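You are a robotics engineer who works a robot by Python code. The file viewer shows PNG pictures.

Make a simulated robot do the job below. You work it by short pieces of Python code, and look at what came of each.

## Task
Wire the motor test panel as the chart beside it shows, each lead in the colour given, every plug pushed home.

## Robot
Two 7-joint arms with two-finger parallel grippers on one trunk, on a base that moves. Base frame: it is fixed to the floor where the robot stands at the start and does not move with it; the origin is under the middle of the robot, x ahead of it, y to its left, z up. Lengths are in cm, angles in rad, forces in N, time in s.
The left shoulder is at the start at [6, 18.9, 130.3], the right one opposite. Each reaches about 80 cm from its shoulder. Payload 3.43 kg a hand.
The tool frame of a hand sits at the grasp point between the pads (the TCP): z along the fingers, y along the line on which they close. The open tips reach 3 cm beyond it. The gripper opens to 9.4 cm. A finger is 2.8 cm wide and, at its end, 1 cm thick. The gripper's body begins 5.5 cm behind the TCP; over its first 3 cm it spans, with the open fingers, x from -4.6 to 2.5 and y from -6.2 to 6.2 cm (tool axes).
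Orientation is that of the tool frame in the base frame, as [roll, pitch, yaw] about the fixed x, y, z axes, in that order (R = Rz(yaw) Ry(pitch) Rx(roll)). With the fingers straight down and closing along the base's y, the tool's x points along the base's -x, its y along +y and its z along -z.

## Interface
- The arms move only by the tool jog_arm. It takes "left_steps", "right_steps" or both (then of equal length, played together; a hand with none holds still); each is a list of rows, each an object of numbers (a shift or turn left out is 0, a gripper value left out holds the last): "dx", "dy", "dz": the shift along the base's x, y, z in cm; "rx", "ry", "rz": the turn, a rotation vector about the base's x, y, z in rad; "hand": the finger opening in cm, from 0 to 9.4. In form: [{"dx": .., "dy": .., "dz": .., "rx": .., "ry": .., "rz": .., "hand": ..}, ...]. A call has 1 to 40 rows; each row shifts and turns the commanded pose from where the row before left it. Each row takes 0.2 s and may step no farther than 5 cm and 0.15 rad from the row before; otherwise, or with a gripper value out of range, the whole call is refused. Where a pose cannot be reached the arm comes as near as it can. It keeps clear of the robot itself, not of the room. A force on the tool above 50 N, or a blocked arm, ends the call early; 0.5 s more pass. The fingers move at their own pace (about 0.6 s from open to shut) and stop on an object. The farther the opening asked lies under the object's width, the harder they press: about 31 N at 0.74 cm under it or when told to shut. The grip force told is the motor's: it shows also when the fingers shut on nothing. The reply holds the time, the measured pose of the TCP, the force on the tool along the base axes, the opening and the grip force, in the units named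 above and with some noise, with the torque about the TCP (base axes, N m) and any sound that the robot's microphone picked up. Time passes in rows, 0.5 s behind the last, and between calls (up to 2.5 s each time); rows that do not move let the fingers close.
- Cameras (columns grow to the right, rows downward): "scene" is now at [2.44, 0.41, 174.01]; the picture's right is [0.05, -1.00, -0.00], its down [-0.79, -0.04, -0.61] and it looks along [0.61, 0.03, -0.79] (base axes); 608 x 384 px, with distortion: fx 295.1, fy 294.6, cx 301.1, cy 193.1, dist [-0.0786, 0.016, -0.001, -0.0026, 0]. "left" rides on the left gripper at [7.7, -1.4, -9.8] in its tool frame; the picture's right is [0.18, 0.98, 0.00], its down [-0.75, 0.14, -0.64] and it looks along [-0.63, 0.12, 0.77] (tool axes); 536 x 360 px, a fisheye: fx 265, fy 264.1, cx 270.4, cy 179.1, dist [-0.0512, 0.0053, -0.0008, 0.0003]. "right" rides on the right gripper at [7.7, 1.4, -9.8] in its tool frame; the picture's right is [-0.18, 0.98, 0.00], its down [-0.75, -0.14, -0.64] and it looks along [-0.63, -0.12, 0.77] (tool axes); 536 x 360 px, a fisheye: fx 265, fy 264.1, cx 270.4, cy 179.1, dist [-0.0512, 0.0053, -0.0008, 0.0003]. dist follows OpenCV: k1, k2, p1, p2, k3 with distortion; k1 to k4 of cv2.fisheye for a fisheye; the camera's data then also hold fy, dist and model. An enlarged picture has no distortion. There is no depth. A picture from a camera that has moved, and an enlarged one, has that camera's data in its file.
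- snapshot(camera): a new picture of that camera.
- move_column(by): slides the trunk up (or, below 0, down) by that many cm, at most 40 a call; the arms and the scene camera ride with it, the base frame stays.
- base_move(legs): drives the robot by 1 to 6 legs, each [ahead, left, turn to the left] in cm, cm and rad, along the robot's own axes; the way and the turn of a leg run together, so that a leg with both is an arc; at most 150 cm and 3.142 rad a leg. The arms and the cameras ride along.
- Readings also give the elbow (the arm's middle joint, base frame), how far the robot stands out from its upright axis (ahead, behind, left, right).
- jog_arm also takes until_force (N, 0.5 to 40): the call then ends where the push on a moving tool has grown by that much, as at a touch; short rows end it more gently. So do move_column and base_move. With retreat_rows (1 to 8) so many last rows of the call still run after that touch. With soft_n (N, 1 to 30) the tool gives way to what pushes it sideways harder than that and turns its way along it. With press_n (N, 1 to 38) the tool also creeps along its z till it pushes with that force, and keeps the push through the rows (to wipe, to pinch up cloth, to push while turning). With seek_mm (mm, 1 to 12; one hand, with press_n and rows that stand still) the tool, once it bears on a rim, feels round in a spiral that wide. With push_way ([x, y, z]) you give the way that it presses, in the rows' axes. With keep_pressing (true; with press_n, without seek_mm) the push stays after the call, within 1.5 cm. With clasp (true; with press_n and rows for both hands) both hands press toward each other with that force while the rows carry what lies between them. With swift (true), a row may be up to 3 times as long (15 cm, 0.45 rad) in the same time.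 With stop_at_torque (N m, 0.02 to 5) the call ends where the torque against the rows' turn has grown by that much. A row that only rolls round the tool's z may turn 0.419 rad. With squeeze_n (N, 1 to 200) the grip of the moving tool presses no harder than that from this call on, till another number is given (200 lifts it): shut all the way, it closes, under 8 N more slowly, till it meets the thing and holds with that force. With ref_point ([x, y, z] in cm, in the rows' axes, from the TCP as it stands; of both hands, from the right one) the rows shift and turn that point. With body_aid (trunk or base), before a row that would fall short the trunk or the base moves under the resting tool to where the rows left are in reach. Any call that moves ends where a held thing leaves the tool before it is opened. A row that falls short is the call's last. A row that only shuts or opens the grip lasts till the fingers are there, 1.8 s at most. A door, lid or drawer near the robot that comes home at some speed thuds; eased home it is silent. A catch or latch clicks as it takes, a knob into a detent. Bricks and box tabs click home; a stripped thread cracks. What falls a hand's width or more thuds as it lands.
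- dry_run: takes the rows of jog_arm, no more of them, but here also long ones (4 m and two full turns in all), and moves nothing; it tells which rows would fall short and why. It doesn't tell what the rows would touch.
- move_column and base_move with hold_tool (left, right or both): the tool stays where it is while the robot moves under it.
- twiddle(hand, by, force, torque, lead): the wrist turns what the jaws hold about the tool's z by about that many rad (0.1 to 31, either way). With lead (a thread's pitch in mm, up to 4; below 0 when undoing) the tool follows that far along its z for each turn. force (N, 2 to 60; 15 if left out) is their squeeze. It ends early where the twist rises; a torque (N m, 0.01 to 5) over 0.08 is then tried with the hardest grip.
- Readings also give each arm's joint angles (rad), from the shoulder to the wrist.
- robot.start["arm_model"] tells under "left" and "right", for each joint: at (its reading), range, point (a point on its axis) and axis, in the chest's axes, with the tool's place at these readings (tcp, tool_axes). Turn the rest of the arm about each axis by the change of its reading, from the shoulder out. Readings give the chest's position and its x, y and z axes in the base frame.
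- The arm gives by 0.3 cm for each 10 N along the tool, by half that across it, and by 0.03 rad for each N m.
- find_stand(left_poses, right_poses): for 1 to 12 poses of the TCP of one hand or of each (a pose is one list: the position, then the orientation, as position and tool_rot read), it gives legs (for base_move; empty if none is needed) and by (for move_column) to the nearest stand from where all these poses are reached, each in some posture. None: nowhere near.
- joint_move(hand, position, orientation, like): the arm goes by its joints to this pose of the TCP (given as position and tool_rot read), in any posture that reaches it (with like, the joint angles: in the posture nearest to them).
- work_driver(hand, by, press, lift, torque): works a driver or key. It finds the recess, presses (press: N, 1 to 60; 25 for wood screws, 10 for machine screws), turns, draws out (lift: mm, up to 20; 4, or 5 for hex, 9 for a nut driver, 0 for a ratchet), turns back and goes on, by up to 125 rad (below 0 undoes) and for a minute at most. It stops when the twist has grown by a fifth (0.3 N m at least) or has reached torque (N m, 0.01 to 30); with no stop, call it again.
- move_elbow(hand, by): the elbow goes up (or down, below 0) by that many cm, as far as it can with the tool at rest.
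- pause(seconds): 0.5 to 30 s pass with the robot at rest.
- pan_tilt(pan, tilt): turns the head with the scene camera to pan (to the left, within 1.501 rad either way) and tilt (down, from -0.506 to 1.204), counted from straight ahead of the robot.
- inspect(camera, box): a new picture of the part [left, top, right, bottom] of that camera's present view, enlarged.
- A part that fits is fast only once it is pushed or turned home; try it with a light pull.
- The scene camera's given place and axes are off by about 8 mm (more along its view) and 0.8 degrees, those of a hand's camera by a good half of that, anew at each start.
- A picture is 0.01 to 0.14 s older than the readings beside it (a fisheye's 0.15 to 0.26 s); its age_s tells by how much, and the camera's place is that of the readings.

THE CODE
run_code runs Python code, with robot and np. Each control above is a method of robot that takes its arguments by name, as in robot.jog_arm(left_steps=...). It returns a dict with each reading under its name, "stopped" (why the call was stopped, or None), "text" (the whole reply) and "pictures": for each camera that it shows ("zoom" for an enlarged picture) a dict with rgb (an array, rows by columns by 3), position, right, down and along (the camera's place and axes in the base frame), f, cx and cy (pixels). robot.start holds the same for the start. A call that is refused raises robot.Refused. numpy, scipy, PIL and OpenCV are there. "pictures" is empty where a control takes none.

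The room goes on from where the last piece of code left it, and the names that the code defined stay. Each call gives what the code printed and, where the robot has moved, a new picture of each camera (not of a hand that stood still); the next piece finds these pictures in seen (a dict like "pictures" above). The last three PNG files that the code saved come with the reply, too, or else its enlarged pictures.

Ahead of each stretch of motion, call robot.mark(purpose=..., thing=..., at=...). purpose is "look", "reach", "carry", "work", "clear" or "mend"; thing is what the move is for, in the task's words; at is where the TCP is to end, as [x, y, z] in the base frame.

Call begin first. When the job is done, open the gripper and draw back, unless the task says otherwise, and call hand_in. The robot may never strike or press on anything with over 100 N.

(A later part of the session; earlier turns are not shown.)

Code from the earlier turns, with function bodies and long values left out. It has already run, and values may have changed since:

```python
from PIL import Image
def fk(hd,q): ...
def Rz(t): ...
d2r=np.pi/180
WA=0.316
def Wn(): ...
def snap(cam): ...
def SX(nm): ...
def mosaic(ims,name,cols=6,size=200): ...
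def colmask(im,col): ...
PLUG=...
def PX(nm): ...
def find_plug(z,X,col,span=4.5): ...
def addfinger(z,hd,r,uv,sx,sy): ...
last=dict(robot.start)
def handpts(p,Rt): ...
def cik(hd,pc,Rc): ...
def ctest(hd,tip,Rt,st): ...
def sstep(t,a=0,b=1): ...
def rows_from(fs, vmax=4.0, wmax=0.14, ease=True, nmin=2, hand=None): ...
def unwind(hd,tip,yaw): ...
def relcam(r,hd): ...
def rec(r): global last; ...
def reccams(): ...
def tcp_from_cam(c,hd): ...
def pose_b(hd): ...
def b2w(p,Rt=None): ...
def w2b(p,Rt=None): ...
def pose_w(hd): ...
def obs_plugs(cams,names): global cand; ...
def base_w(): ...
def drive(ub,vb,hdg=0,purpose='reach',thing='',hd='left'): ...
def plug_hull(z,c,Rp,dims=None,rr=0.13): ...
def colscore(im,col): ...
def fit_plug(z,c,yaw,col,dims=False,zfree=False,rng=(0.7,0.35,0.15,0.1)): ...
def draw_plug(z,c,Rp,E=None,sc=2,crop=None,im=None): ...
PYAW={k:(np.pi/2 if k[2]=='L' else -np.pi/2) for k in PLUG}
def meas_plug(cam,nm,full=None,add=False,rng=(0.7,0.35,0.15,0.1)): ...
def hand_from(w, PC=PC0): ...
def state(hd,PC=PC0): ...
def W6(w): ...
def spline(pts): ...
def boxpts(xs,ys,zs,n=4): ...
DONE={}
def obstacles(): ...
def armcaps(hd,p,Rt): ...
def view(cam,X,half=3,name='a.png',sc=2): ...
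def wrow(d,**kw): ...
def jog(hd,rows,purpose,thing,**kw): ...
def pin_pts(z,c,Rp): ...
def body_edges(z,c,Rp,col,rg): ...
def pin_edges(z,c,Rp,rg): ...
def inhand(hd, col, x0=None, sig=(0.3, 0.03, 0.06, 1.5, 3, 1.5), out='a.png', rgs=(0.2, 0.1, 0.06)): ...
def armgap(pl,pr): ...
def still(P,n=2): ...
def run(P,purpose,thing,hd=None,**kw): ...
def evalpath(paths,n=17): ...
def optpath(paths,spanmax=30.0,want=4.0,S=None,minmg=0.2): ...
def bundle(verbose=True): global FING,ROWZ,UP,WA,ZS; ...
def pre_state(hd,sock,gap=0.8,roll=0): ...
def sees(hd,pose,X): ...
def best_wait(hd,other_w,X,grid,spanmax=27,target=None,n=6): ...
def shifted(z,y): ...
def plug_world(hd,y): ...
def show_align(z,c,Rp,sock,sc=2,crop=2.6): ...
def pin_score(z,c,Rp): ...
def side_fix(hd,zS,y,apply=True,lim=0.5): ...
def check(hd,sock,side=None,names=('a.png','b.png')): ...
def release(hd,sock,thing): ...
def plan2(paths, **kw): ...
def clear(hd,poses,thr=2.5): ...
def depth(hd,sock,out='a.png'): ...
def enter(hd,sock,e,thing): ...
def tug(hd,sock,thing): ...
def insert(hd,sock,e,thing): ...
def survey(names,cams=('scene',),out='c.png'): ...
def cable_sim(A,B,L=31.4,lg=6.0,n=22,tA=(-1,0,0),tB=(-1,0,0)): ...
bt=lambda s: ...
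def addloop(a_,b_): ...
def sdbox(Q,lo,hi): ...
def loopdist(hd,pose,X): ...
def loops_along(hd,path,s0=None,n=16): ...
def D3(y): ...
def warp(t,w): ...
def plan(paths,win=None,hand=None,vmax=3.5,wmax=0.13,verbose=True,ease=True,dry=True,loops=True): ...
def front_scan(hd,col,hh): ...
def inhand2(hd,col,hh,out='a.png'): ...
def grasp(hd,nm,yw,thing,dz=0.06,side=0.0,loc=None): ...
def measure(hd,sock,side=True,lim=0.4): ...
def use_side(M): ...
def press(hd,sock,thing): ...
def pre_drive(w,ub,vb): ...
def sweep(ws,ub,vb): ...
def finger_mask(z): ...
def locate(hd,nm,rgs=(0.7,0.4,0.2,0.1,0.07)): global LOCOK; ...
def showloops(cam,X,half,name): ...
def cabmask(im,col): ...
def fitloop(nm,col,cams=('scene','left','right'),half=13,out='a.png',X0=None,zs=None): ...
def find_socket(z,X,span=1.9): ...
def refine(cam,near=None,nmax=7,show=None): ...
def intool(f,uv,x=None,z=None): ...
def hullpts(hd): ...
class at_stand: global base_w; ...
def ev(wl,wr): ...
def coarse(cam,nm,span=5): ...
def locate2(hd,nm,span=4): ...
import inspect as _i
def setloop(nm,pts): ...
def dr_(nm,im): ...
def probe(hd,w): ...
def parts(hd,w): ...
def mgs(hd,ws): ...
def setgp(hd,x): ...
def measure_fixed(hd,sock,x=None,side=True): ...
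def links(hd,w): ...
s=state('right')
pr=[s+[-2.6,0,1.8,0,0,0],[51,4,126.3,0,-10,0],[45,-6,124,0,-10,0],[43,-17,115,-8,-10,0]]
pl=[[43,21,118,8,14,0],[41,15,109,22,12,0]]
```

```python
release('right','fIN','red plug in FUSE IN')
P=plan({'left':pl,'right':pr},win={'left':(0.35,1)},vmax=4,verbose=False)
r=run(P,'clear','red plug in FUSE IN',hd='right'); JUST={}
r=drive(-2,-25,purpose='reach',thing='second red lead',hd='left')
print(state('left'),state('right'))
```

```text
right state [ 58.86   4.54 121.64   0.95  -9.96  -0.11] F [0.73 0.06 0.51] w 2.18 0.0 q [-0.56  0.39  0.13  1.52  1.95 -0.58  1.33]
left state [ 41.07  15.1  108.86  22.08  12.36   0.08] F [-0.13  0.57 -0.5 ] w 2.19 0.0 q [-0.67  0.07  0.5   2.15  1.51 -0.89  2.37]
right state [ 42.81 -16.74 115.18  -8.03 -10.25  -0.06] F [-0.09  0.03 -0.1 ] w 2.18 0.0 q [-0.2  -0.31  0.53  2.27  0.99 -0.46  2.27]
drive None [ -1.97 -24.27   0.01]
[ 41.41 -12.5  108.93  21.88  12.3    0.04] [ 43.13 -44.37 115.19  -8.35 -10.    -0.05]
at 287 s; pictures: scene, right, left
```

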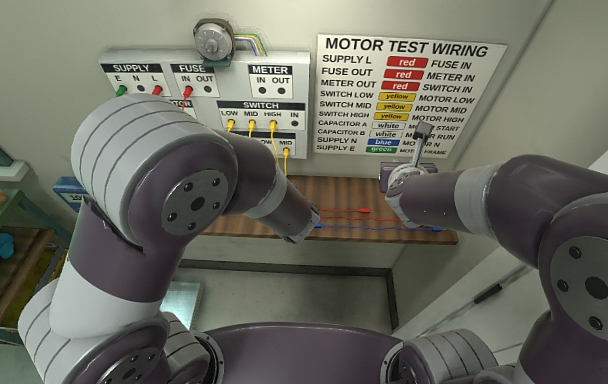

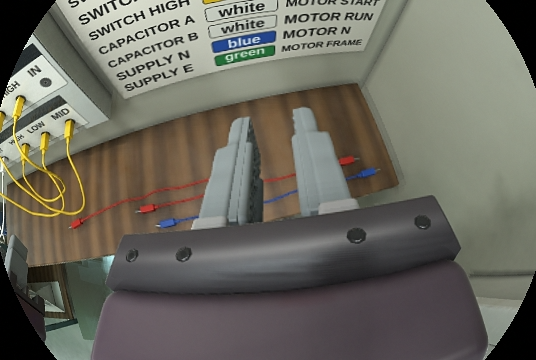

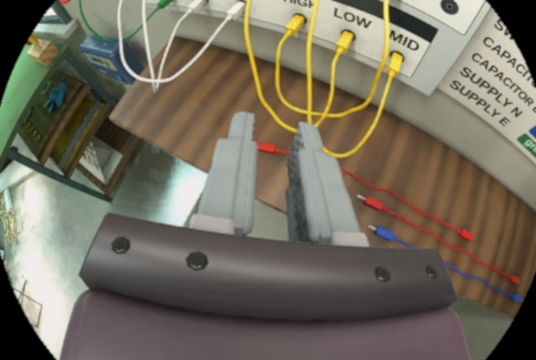

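```python
survey(['r3L','r2L','b1L','r3R','r2R','b1R'],cams=('left','right'))
z=robot.inspect(camera='scene',box=[310,25,515,165])['pictures']['zoom']; Image.fromarray(z['rgb']).resize((1216,768)).save('a.png')
z=robot.inspect(camera='scene',box=[400,230,600,384])['pictures']['zoom']; Image.fromarray(z['rgb']).save('b.png')
```

```text
left r3L [49.1  -6.35] [-0.03 -0.25] 102.2 0.011 
left r2L [ 48.57 -24.1 ] [-0.02 -0.25] 89.9 0.011 
left b1L [ 45.28 -27.45] [-0.01 -0.24] 90.4 0.013 BAD
left r3R [ 51.17 -42.29] [-0.05 -0.13] -89.8 0.005 
left r2R [ 48.55 -60.06] [-0.23 -0.19] -89.3 0.028 BAD
left b1R [ 45.49 -63.43] [0.49 0.07] -89.4 0.013 BAD
right r3L [49.38 -5.86] [0.28 0.49] 102.2 0.011 
right r2L [ 48.81 -23.74] [0.23 0.36] 90.0 0.015 BAD
right b1L [ 45.47 -27.12] [0.18 0.1 ] 90.2 0.008 
right r3R [ 51.48 -42.9 ] [ 0.31 -0.61] -61.3 0.06 BAD
right r2R [ 48.65 -60.04] [-0.13 -0.17] -90.1 0.009 
right b1R [ 45.54 -63.4 ] [0.54 0.1 ] -89.9 0.009
at 287 s; pictures: c.png, a.png, b.png
```

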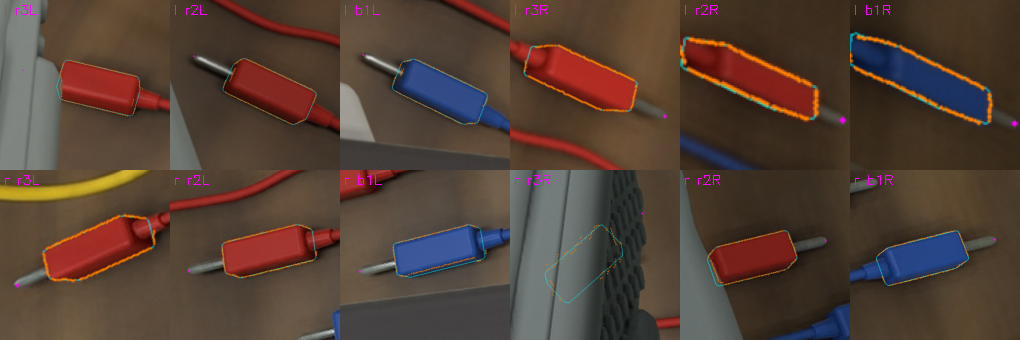

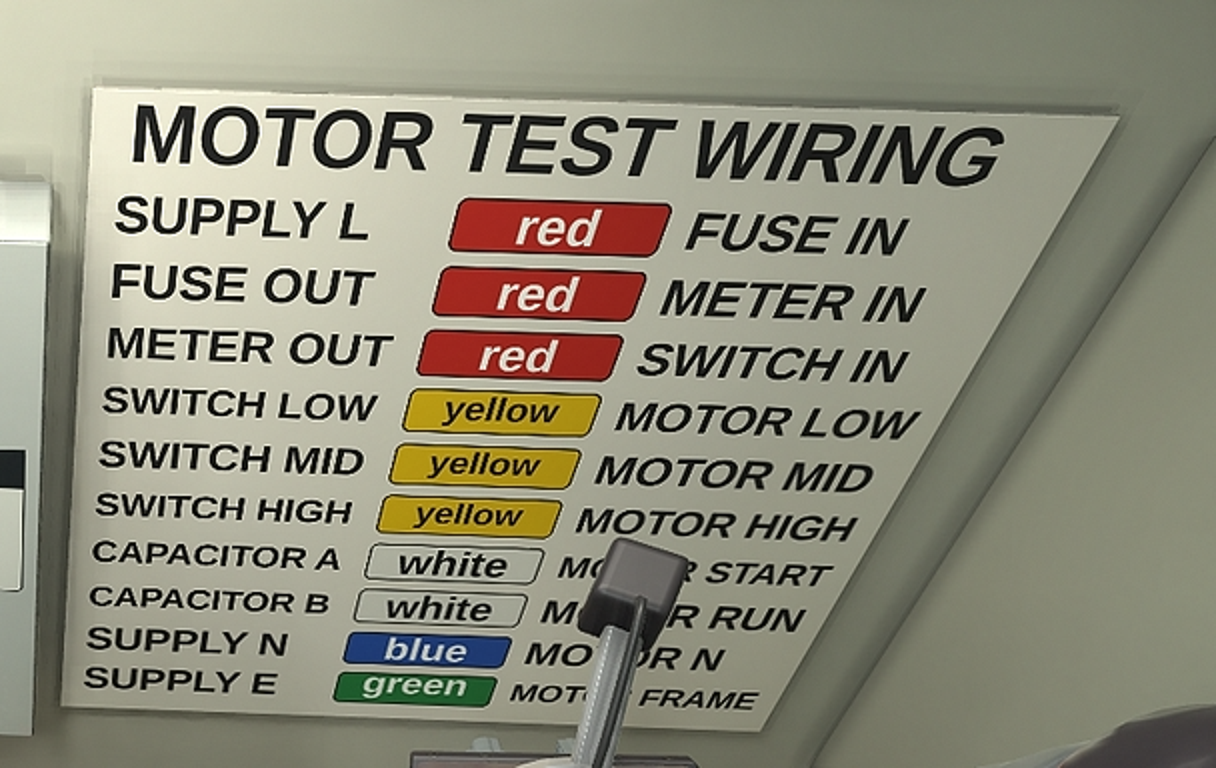

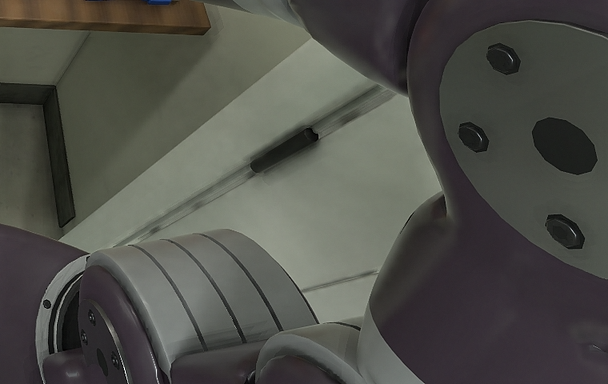

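```python
PLUG['r2L']=(48.6,-24.05); PYAW['r2L']=90*d2r
c=PX('r2L'); dr=D3(PYAW['r2L'])
pl=[[42,-19,101,42,7,0],[45.5,-24,92,68,0,0],[*(c-1.0*dr+[-0.3,0,1.9]),78]]
pr=[[44.5,-53,113,-14,-10,0],[46,-59,107,-22,-8,0]]
P=plan({'left':pl,'right':pr},win={'right':(0,0.8)},vmax=4)
print(links('right',pr[-1]).round(0).tolist())
```

```text
clear {'left': {}, 'right': {}} gap 4.6 (t 0.47) margins 0.41 0.13 span 36.2 rows 10 every row is in reach
[[4.0, -43.0, 109.0], [4.0, -43.0, 119.0], [2.0, -43.0, 135.0], [15.0, -46.0, 144.0], [21.0, -48.0, 138.0], [29.0, -50.0, 121.0], [34.0, -53.0, 117.0]]
at 287 s; pictures: scene
```

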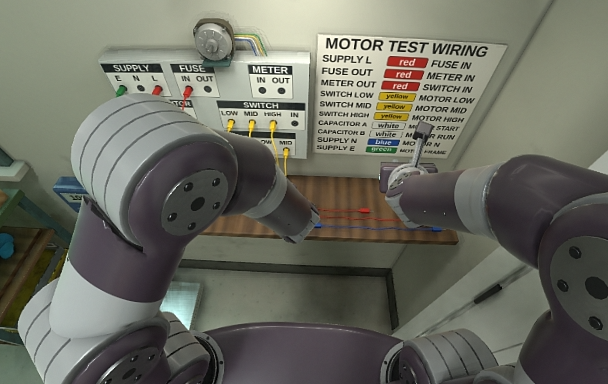

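```python
z=robot.inspect(camera='scene',box=[400,230,600,384])['pictures']['zoom']
print({k:np.round(z[k],2).tolist() for k in z if k!='rgb' and not isinstance(z[k],str)})
def ray_b(z,px,py): return np.array(z['position']),np.array(z['along'])+np.array(z['right'])*(px-z['cx'])/z['f']+np.array(z['down'])*(py-z['cy'])/z['f']
for px,py in ((62,240),(74,226),(55,86)):
    o,d=ray_b(z,px,py); X=o-d*o[2]/d[2]; print((px,py),b2w(X).round(1) if False else (Rz(-WA)@X).round(1),(Rz(WA)@X).round(1))
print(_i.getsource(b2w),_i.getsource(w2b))
Image.fromarray(snap('right')['rgb']).resize((1072,720)).save('a.png')
```

```text
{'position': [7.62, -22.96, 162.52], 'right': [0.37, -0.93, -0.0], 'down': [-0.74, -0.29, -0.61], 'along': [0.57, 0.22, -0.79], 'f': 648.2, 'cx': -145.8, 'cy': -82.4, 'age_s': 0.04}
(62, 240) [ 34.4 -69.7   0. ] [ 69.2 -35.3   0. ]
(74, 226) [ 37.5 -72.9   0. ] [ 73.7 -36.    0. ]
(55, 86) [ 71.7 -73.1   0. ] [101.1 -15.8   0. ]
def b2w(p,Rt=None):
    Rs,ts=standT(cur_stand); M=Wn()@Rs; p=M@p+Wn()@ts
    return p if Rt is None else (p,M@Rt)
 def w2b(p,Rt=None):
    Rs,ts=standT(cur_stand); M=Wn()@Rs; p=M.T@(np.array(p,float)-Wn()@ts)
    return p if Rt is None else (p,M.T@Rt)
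at 287 s; pictures: a.png
```

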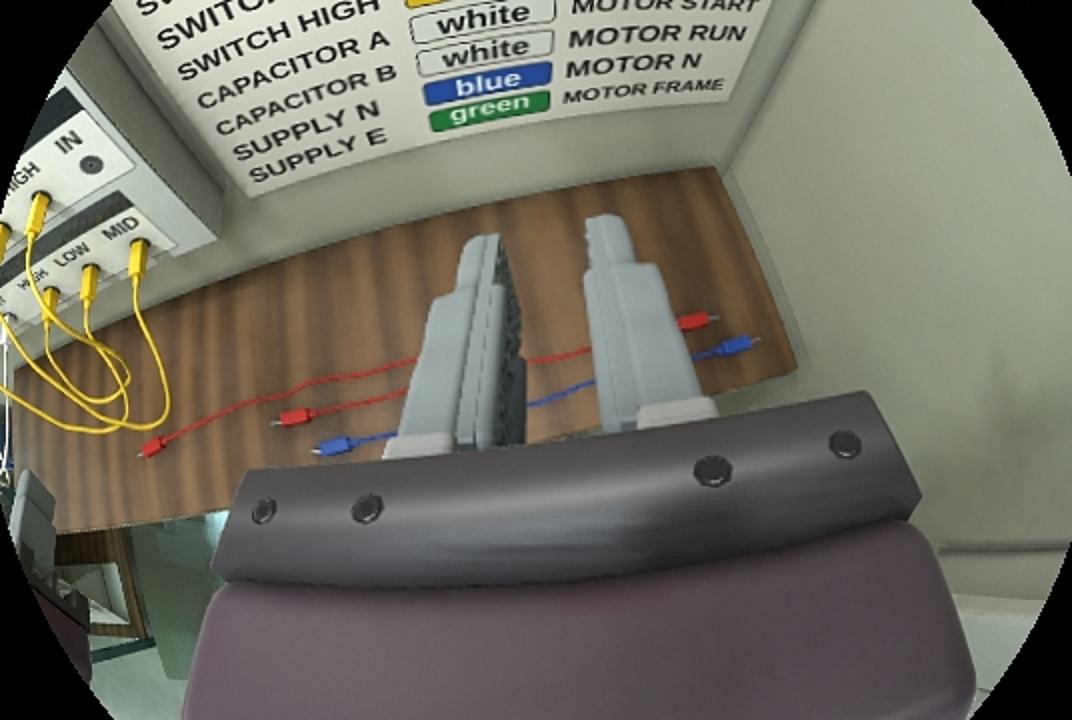

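```python
pr=[[45,-52.5,114,-14,-10,0],[47,-58,109,-22,-8,0]]
P=plan({'left':pl,'right':pr},win={'right':(0,0.8)},vmax=4)
assert P['ok']
r=run(still(P,2),'reach','second red lead, left plug',hd='left')
loc=locate('left','r2L')
```

```text
clear {'left': {}, 'right': {}} gap 4.6 (t 0.83) margins 0.41 0.13 span 36.4 rows 10 every row is in reach
left state [ 48.24 -25.15  88.49  78.26  -0.04   0.17] F [ 0.34 -0.2   0.1 ] w 2.19 0.1 q [-0.76  1.53  0.07  0.61  2.36 -1.58  2.39]
right state [ 47.16 -57.95 108.78 -21.98  -8.09  -0.17] F [-0.03 -0.02 -0.07] w 2.18 0.1 q [ 0.21 -0.06  0.71  2.01  0.46 -0.52  2.72]
r2L [ 48.57 -23.95  86.52] moved [-0.03  0.1 ] 90.5 0.008 90
at 290 s; pictures: scene, right, left, b.png
```

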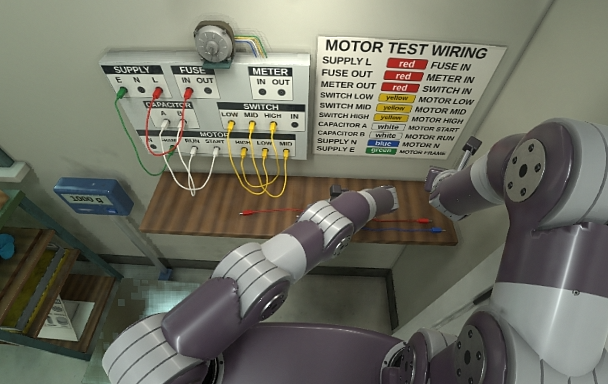

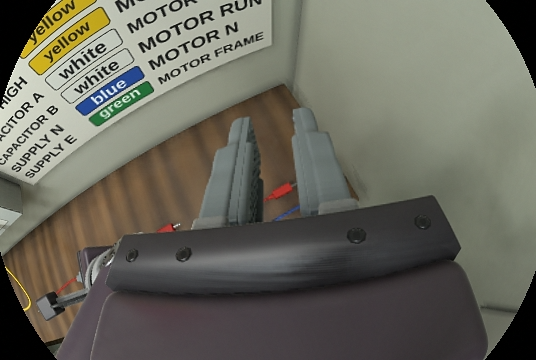

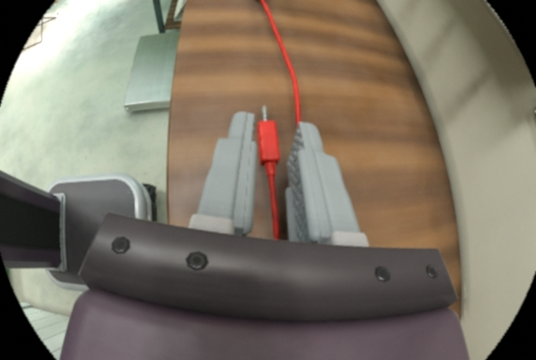

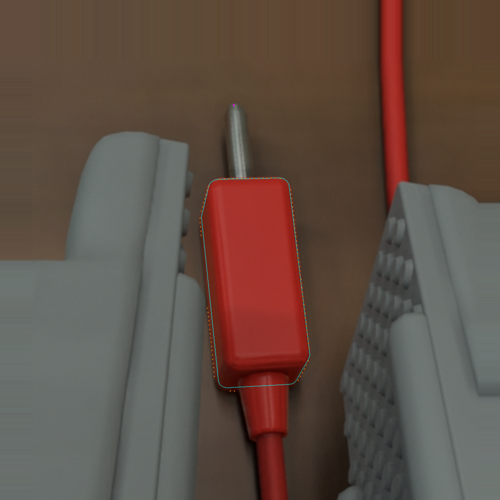

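```python
def back(loc,d): return (loc[0]-d*D3(loc[1]),loc[1],loc[2])
g=grasp('left','r2L',79,'second red lead, left plug',dz=0.06,side=-0.1,loc=back(loc,0.08))
c=state('left')[:3]; cR=PX('r2R'); dr=D3(PYAW['r2R'])
pl=[[*(c+[-0.2,-0.6,2.6]),72],[46.5,-27,91.3,46,1],[44.5,-28.8,90.9,20,2]]
pr=[[47.5,-59.5,98,-45,-4,0],[*(cR-0.3*dr+[0,0,2.0]),-78]]
P=plan({'left':pl,'right':pr},win={'left':(0,.66),'right':(.25,1)},vmax=3.5,wmax=0.14)
```

```text
clear {'left': {}} gap 5.7 (t 0.00) margins 0.40 0.26 span 38.0 rows 4 every row
left state [ 48.44 -24.08  86.46  78.75   0.06  -0.07] F [ 0.04 -0.15  0.42] w 2.18 0.0 q [-0.73  1.58  0.07  0.57  2.36 -1.55  2.39]
left state [ 48.44 -24.1   86.46  78.76   0.13  -0.04] F [-0.18 -0.04  0.3 ] w 1.08 31.2 q [-0.73  1.59  0.06  0.57  2.36 -1.56  2.39]
left in hand [ 0.04 -0.03  0.07 -0.41 -0.5  -0.4 ] tip off [ 0.04 -0.05  0.04]
clear {'left': {}, 'right': {}} gap 3.3 (t 0.93) margins 0.40 0.26 span 38.1 rows 14 every row is in reach
at 292 s; pictures: scene, left, a.png
```

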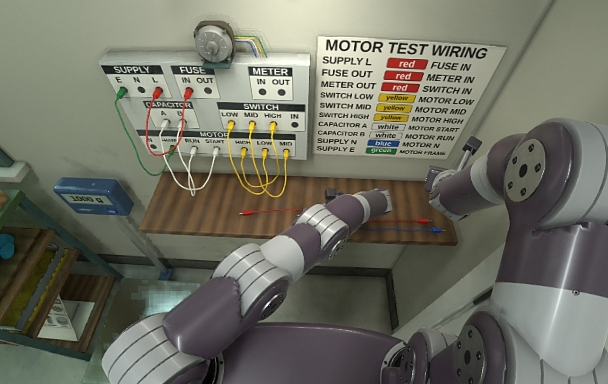

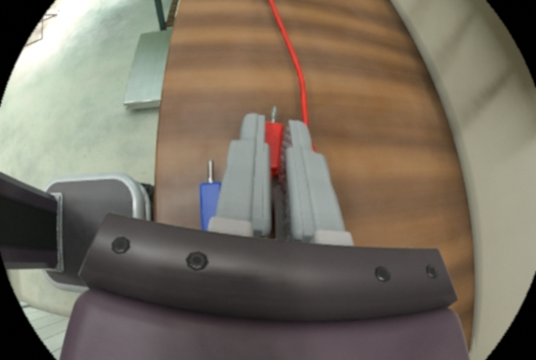

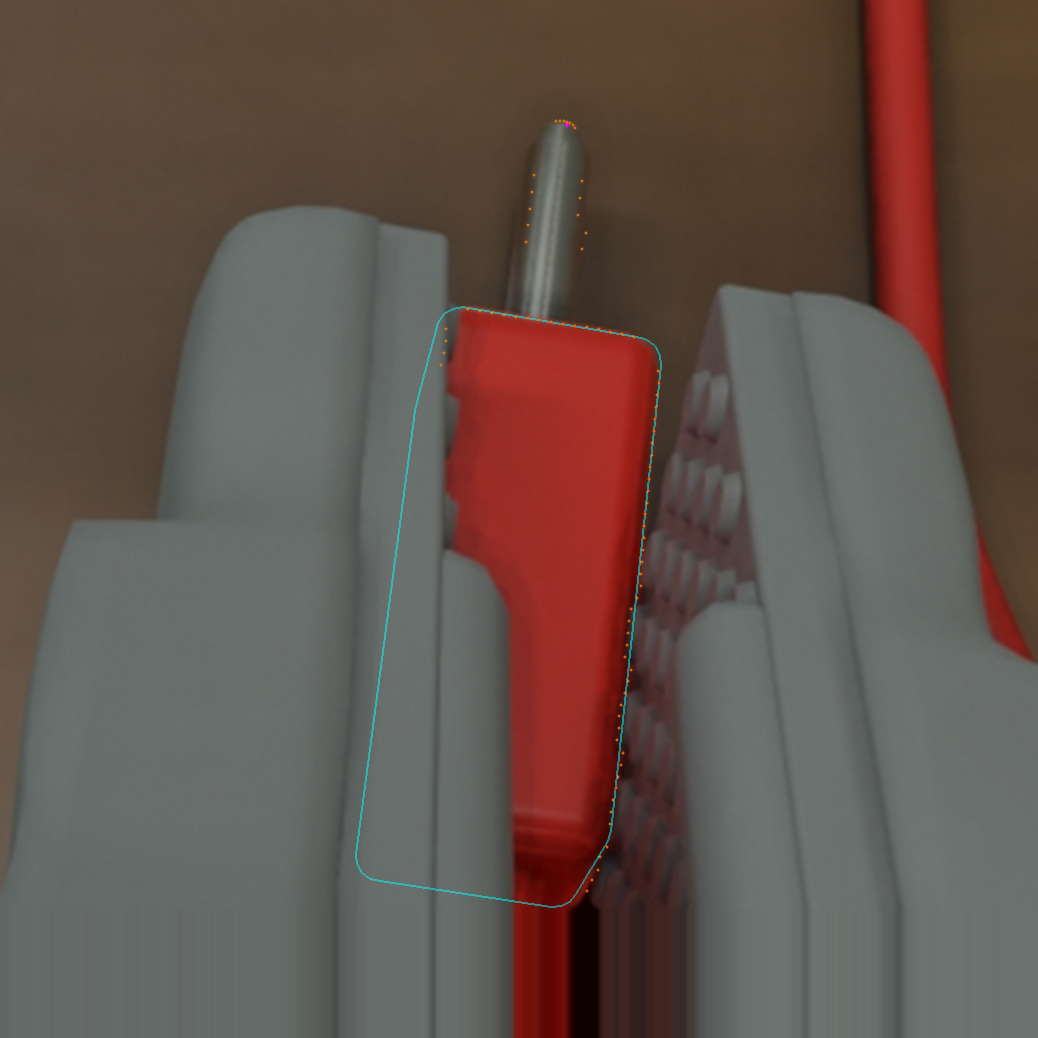

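```python
assert P['ok']
r=run(still(P,2),'reach','second red lead, right plug',hd='right')
loc=locate2('right','r2R')
```

```text
left state [ 44.57 -28.57  90.89  20.13   1.76   0.02] F [ 0.24 -0.47  0.1 ] w 1.08 30.7 q [-0.92  0.71  0.69  1.45  1.5  -0.91  2.75]
right state [ 48.68 -59.51  88.74 -78.28   0.13   0.01] F [-0.06  0.39 -0.22] w 2.18 0.1 q [-0.06  0.85  0.64  1.29  1.68 -0.95  2.7 ]
coarse r2R [ 48.5  -60.09] -72 2.73
r2R [ 48.45 -59.88  86.52] moved [-0.05  0.21] -72.8 0.0 57
at 295 s; pictures: scene, right, left, b.png
```

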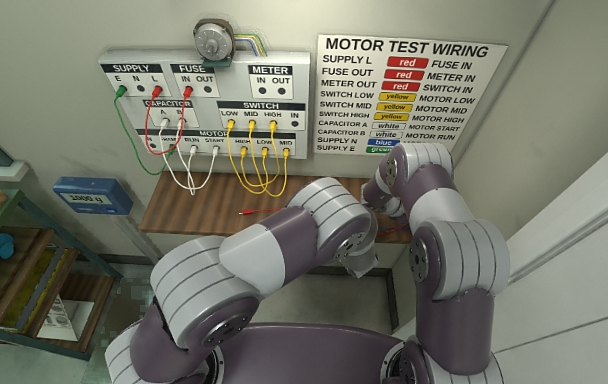

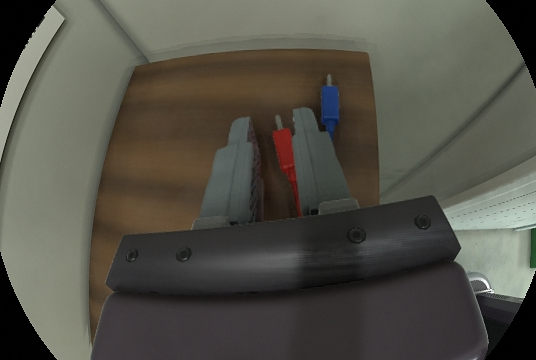

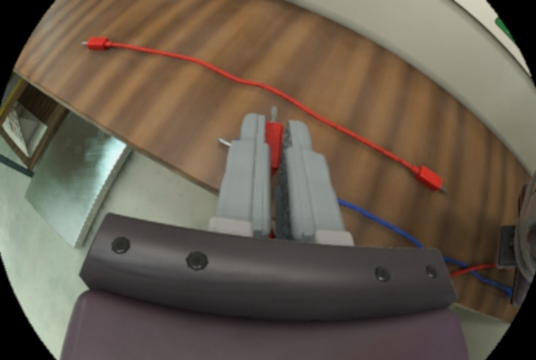

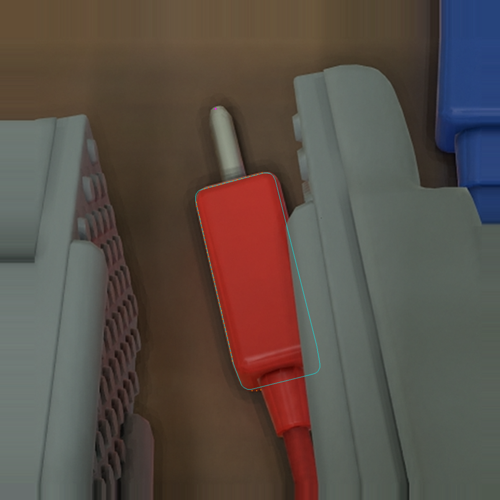

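```python
g=grasp('right','r2R',-76,'second red lead, right plug',dz=-0.03,side=0.08,loc=back(loc,0.1))
for hd,sock in (('left','tOUT'),('right','sIN'),('left','sIN'),('right','tOUT')):
    for ro in (-10,0,10): probe(hd,pre_state(hd,sock,-1.4,ro))
```

```text
clear {'right': {}} gap 2.4 (t 1.00) margins 0.47 0.45 span 28.9 rows 4 every row
right state [ 48.28 -59.71  86.34 -75.77  -0.26   0.27] F [-0.24 -0.37  0.8 ] w 2.17 0.0 q [-0.05  0.89  0.68  1.26  1.6  -0.94  2.76]
right state [ 48.29 -59.68  86.34 -75.74  -0.26   0.27] F [-0.12 -0.15  1.46] w 1.09 31.5 q [-0.05  0.89  0.68  1.26  1.6  -0.94  2.76]
right in hand [ 0.03 -0.01  0.17  0.1  -0.66 -0.85] tip off [ 0.03 -0.05  0.14]
left [ 59.  -17.2 121.7   0.3 -10.    0.3] mg 0.56 {'fing/panel': 0.4} {}
left [ 59.  -17.2 121.7   0.3   0.    0.4] mg 0.57 {'fing/panel': 0.4} {}
left [ 59.  -17.2 121.7   0.2  10.    0.4] mg 0.55 {'fing/panel': 0.4} {}
right [ 59.  -20.3 111.9   0.7 -10.    0.4] mg 0.79 {'fing/panel': 0.4, 'fing/sHIGH': 1.6} {}
right [ 59.  -20.2 111.9   0.6   0.    0.5] mg 0.73 {'fing/panel': 0.4, 'fing/sHIGH': 1.8} {}
right [ 59.  -20.2 111.9   0.5  10.    0.6] mg 0.61 {'fing/panel': 0.4, 'fing/sHIGH': 2.0} {}
left [ 59.  -20.2 112.    0.3 -10.    0.3] mg 0.41 {'fing/panel': 0.4, 'fing/sHIGH': 1.6} {}
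left [ 59.  -20.2 112.    0.3   0.    0.4] mg 0.66 {'fing/panel': 0.4, 'fing/sHIGH': 1.8} {}
left [ 59.  -20.2 112.    0.2  10.    0.4] mg 0.69 {'fing/panel': 0.4, 'fing/sHIGH': 2.0} {}
right [ 59.  -17.3 121.6   0.7 -10.    0.4] mg 0.71 {'fing/panel': 0.4} {}
right [ 59.  -17.2 121.6   0.6   0.    0.5] mg 0.7 {'fing/panel': 0.4} {}
right [ 59.  -17.2 121.6   0.5  10.    0.6] mg 0.67 {'fing/panel': 0.4} {}
at 298 s; pictures: scene, right, a.png
```

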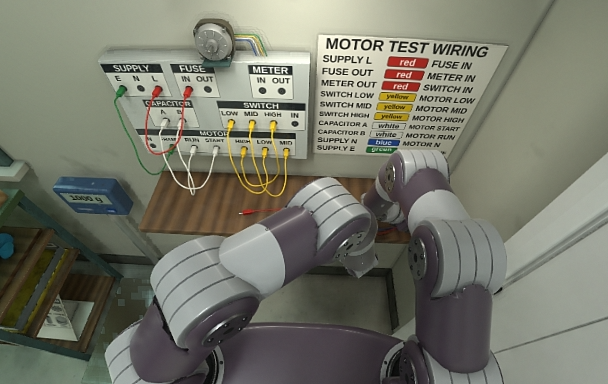

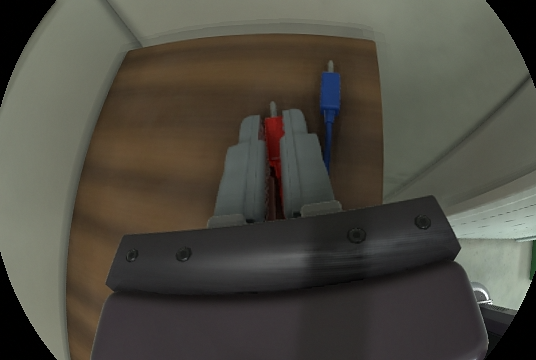

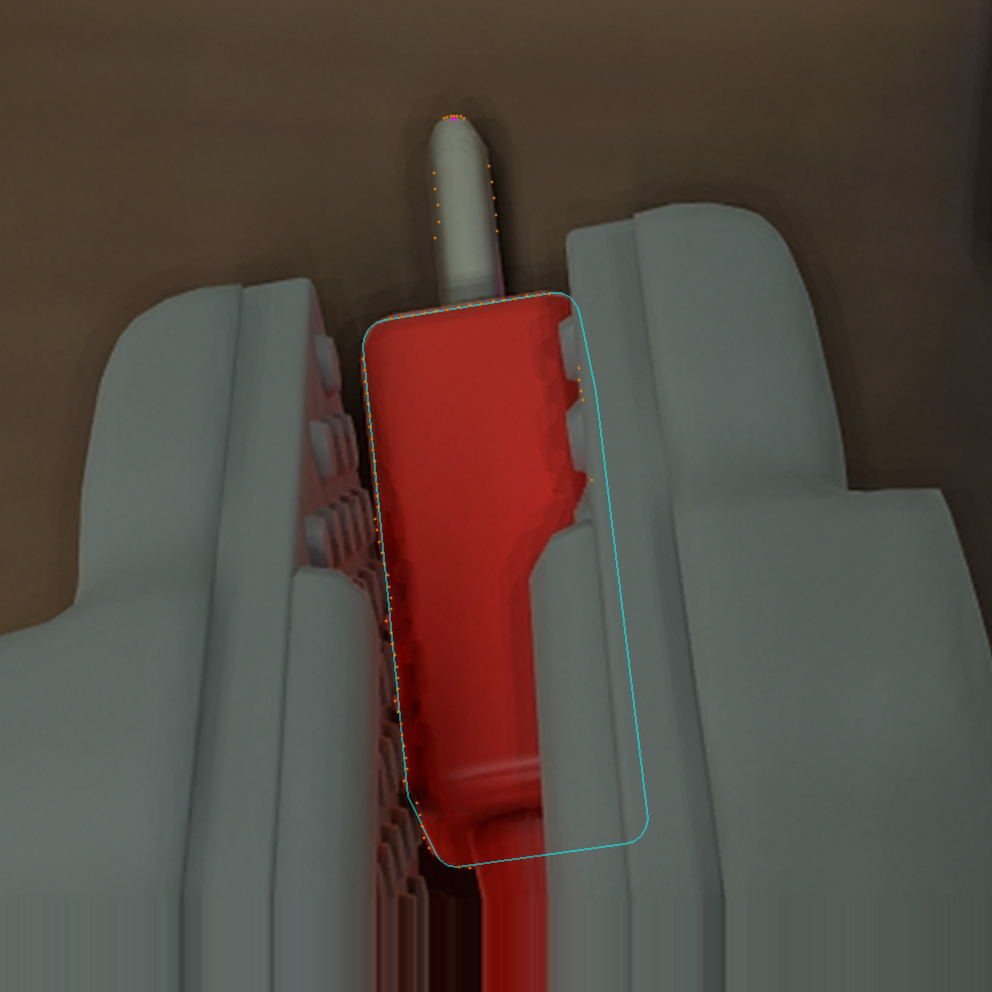

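```python
c=state('right')[:3]
wl=pre_state('left','sIN',0.7,3)
o=best_wait('right',wl,SX('sIN')-[1,0,0],([48,51],[-37,-40],[113,116,119],[0,12],[-20,-10]),spanmax=25,n=4)
pr=[[*(c+[-0.3,0.2,2.6]),-71],[46.5,-56.5,95,-40,-3,0],[46,-50,106,-10,-9,0],[50,-39,116,0,-12,0]]
pl=[[44.5,-28.2,91.8,13,3,0],[44.5,-27,96,8,4,0],[45,-24,106,3,5,0],[49.5,-20.8,113,0,4,0],[54,-20.3,112.5,0,3,0],wl]
P=plan({'left':pl,'right':pr},win={'right':(0,0.92)},vmax=4)
```

```text
10.8 (51, -37, 113, 0, -10) 5.5 0.43 True [78. 91.]
10.8 (51, -37, 113, 12, -20) 5.9 0.39 True [93. 42.]
10.8 (51, -37, 116, 0, -10) 5.1 0.41 True [ 93. 107.]
10.8 (51, -37, 116, 12, -20) 5.5 0.36 True [101.  62.]
clear {'left': {'fing/panel': 2.5}, 'right': {'fing/shelf': -0.1}} gap 2.1 (t 0.00) margins 0.43 0.23 span 29.4 rows 15 every row is in reach
at 298 s; pictures: scene
```

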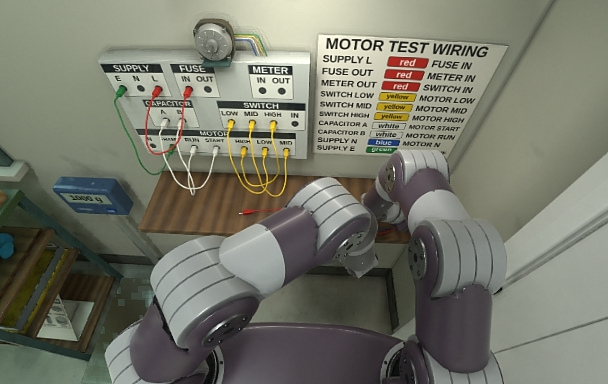

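```python
assert P['ok']
r=run(still(P,2),'carry','second red lead to SWITCH IN',hd='left')
M=measure('left','sIN')
```

```text
left state [ 56.88 -20.28 111.95   0.23   3.12   0.37] F [ 0.16 -0.15  0.12] w 1.08 30.6 q [-0.43  0.23  0.49  1.69  1.14 -0.42  2.25]
right state [ 49.91 -39.55 116.05  -0.12 -12.02  -0.14] F [ 0.07  0.23 -0.18] w 1.08 30.9 q [-0.25 -0.09  0.45  2.06  0.98 -0.39  2.17]
left refined ['sIN', 'sHIGH', 'sMID', 'mLOW', 'sLOW'] [ 0.18  0.25 -0.02] rms 0.007
left in hand [ 0.05 -0.02  0.07  0.06 -0.29 -0.  ] tip off [ 0.05 -0.02  0.06]
right refined ['sIN', 'sHIGH', 'tOUT', 'mMID', 'sMID'] [0.02 0.1  0.12] rms 0.005
side view: shift along ray 0.10 ->  [ 0.05 -0.   -0.08] score 0.69 0.56
tip-socket [-0.47  0.22 -0.08]
at 302 s; pictures: scene, right, left, a.png
```

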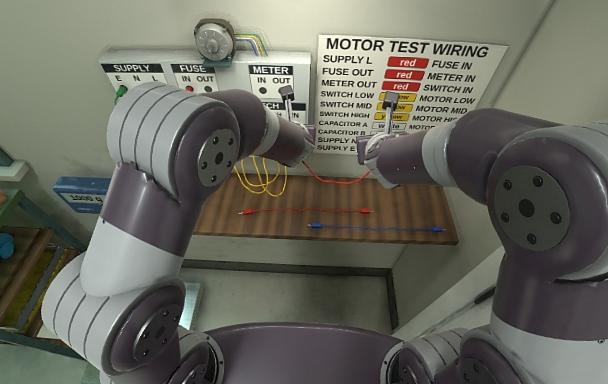

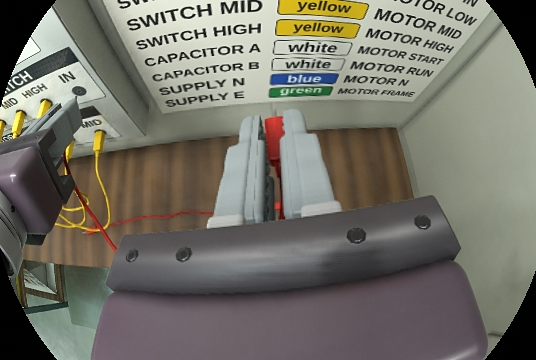

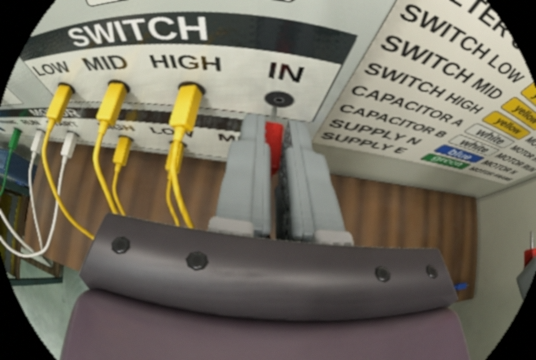

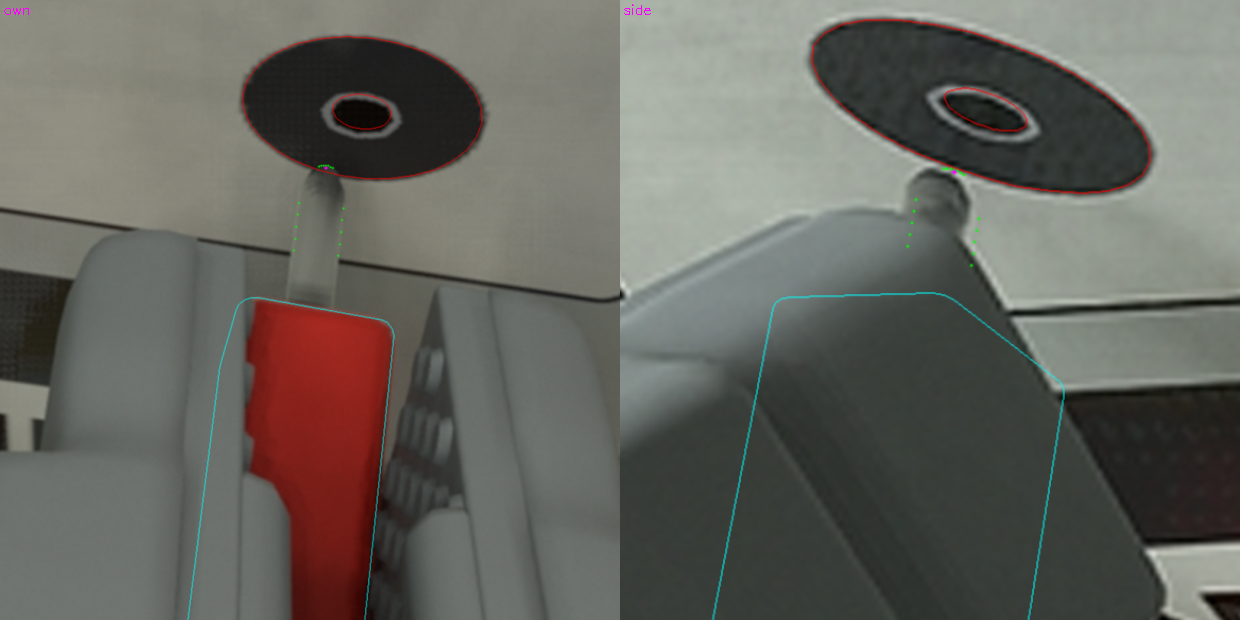

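```python
ok=insert('left','sIN',M['e']+[-0.02,0,0.02],'red plug in SWITCH IN')
```

```text
left state [ 58.01 -20.35 112.07   0.28   3.13  -0.03] F [-1.71  2.15 -2.3 ] w 1.08 31.0 q [-0.42  0.28  0.45  1.66  1.2  -0.41  2.19]
left refined ['sIN', 'sHIGH', 'sMID', 'mHIGH'] [-0.09  0.09 -0.07] rms 0.005
tip-socket [ 0.38 -0.01 -0.04]
left state [ 58.9  -20.38 112.07   0.34   3.22  -0.35] F [-4.81  0.75 -1.6 ] w 1.07 31.0 q [-0.41  0.32  0.42  1.64  1.23 -0.39  2.14]
STOPPED stopped in row 10 (left hand): the force on the tool changed by as much as was asked; the commanded pose now lies on the row's line, as far along as the tool got
['heard: snap', "stopped in row 10 (left hand): the force on the tool changed by as much as was asked; the commanded pose now lies on the row's line, as far along as the tool got"]
left state [ 58.98 -20.36 112.1    0.07   3.25   0.21] F [ 3.35  1.05 -2.93] w 1.07 31.0 q [-0.41  0.29  0.45  1.64  1.19 -0.39  2.18]
left refined ['sHIGH', 'sMID', 'mHIGH'] [ 0.01  0.12 -0.13] rms 0.010
tip-socket [ 1.44 -0.02 -0.05]
HOME
at 307 s; pictures: scene, left, a.png
```

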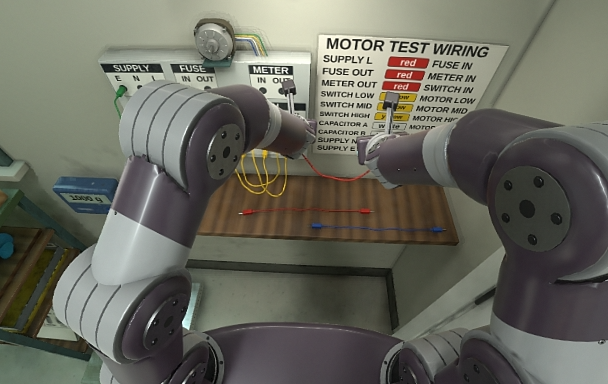

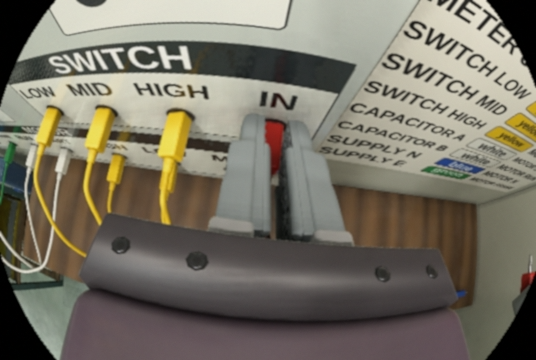

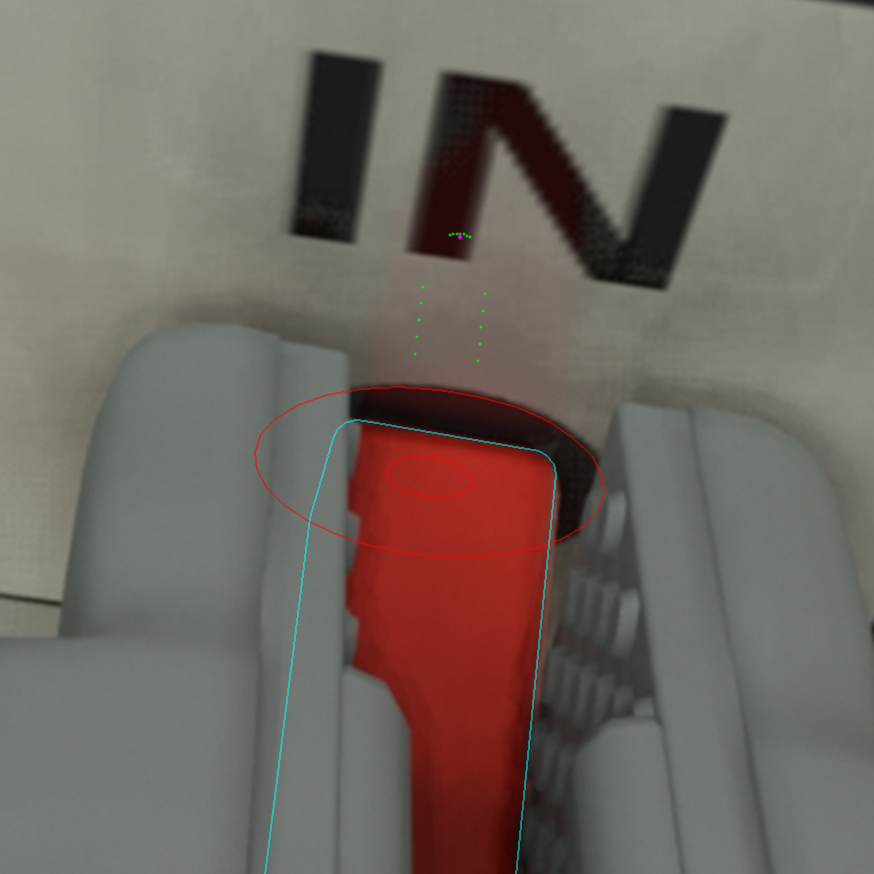

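```python
JUST={'left':'sIN'}
s=state('left'); wr=pre_state('right','tOUT',0.7,-5)
pl=[s+[-2.6,0,1.8,0,0,0],[50.5,-19.5,117,0,6,0],[44,-11,115,8,10,0],[41.5,-3,106,28,10,0]]
pr=[[50,-31,119.5,0,-10,0],[51,-19,123.3,0,-7,0],[54.6,-17.3,122.2,1,-5,0],wr]
P=plan({'left':pl,'right':pr},win={'left':(0,0.8),'right':(0.3,1)},vmax=3.8)
```

```text
clear {'left': {'fing/panel': 0.4, 'fing/sHIGH': 2.0}, 'right': {'fing/panel': 2.5}} gap 3.3 (t 0.50) margins 0.29 0.34 span 25.4 rows 12 every row is in reach
at 307 s; pictures: scene
```

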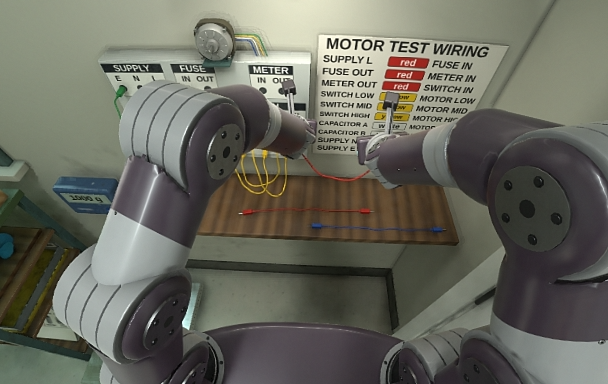

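```python
release('left','sIN','red plug in SWITCH IN')
P=plan({'left':pl,'right':pr},win={'left':(0,0.8),'right':(0.33,1)},vmax=3.8,verbose=False)
r=run(still(P,2),'carry','second red lead to METER OUT',hd='right'); JUST={}
M=measure('right','tOUT',side=False)
```

```text
left state [ 59.01 -20.41 112.09   0.03   3.29   0.24] F [ 0.05  0.35 -0.12] w 2.21 0.0 q [-0.41  0.3   0.45  1.63  1.19 -0.39  2.17]
left state [ 41.31  -3.24 106.12  28.14   9.72   0.09] F [-0.35  0.16  0.25] w 2.21 0.2 q [-0.38 -0.03  0.71  2.16  1.2  -0.83  2.6 ]
right state [ 56.67 -17.29 121.69   0.59  -4.84   0.6 ] F [ 0.31 -0.3   0.04] w 1.08 30.9 q [-0.68  0.43  0.09  1.54  1.93 -0.62  1.5 ]
right refined ['tOUT', 'tIN', 'sMID', 'fOUT', 'sLOW'] [0.02 0.15 0.01] rms 0.006
right in hand [ 0.05 -0.01  0.18  0.13 -1.07 -0.42] tip off [ 0.05 -0.03  0.12]
tip-socket [-0.87  0.11  0.11]
at 313 s; pictures: scene, right, left, a.png
```

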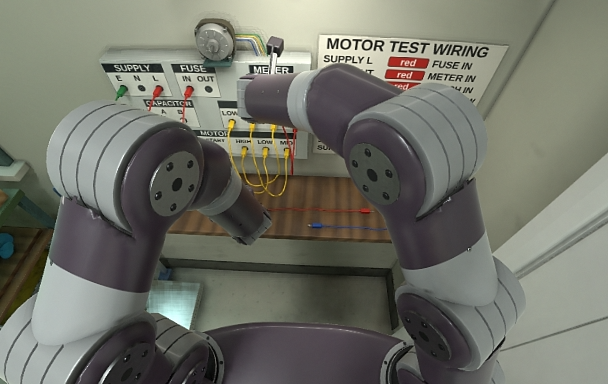

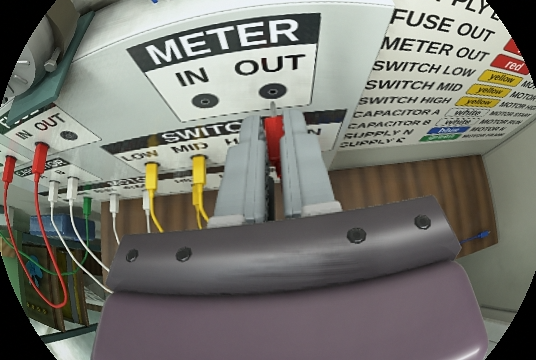

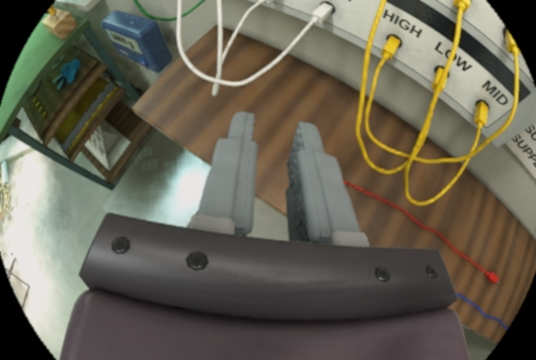

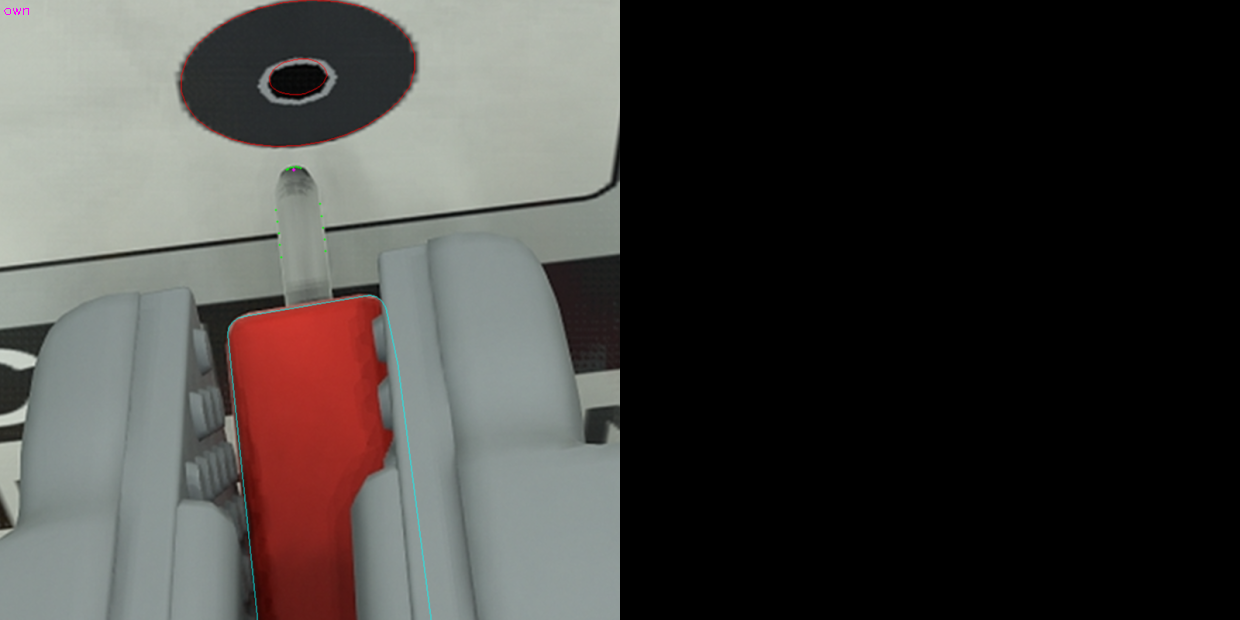

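```python
ok=insert('right','tOUT',M['e']-[0,0,0.08],'red plug in METER OUT')
```

```text
right state [ 58.2  -17.29 121.65   0.79  -4.88   0.41] F [-3.04  1.64  0.9 ] w 1.08 31.0 q [-0.65  0.48  0.07  1.49  1.97 -0.61  1.44]
right refined ['tOUT', 'tIN', 'sMID', 'fOUT', 'sLOW'] [0.04 0.04 0.05] rms 0.005
tip-socket [0.69 0.01 0.11]
right state [ 58.79 -17.29 121.59   0.51  -4.88   0.06] F [-7.05 -1.24  3.2 ] w 1.08 31.1 q [-0.64  0.51  0.06  1.45  2.01 -0.62  1.39]
STOPPED stopped in row 9 (right hand): the force on the tool changed by as much as was asked; the commanded pose now lies on the row's line, as far along as the tool got
['heard: snap', "stopped in row 9 (right hand): the force on the tool changed by as much as was asked; the commanded pose now lies on the row's line, as far along as the tool got"]
right state [ 58.82 -17.31 121.69   0.71  -4.88   0.58] F [0.79 1.3  1.2 ] w 1.08 31.0 q [-0.64  0.49  0.07  1.47  1.97 -0.61  1.43]
right refined ['tIN', 'sMID', 'fOUT', 'sLOW', 'fIN'] [ 0.06  0.06 -0.03] rms 0.005
tip-socket [ 1.32 -0.    0.08]
HOME
at 318 s; pictures: scene, right, a.png
```

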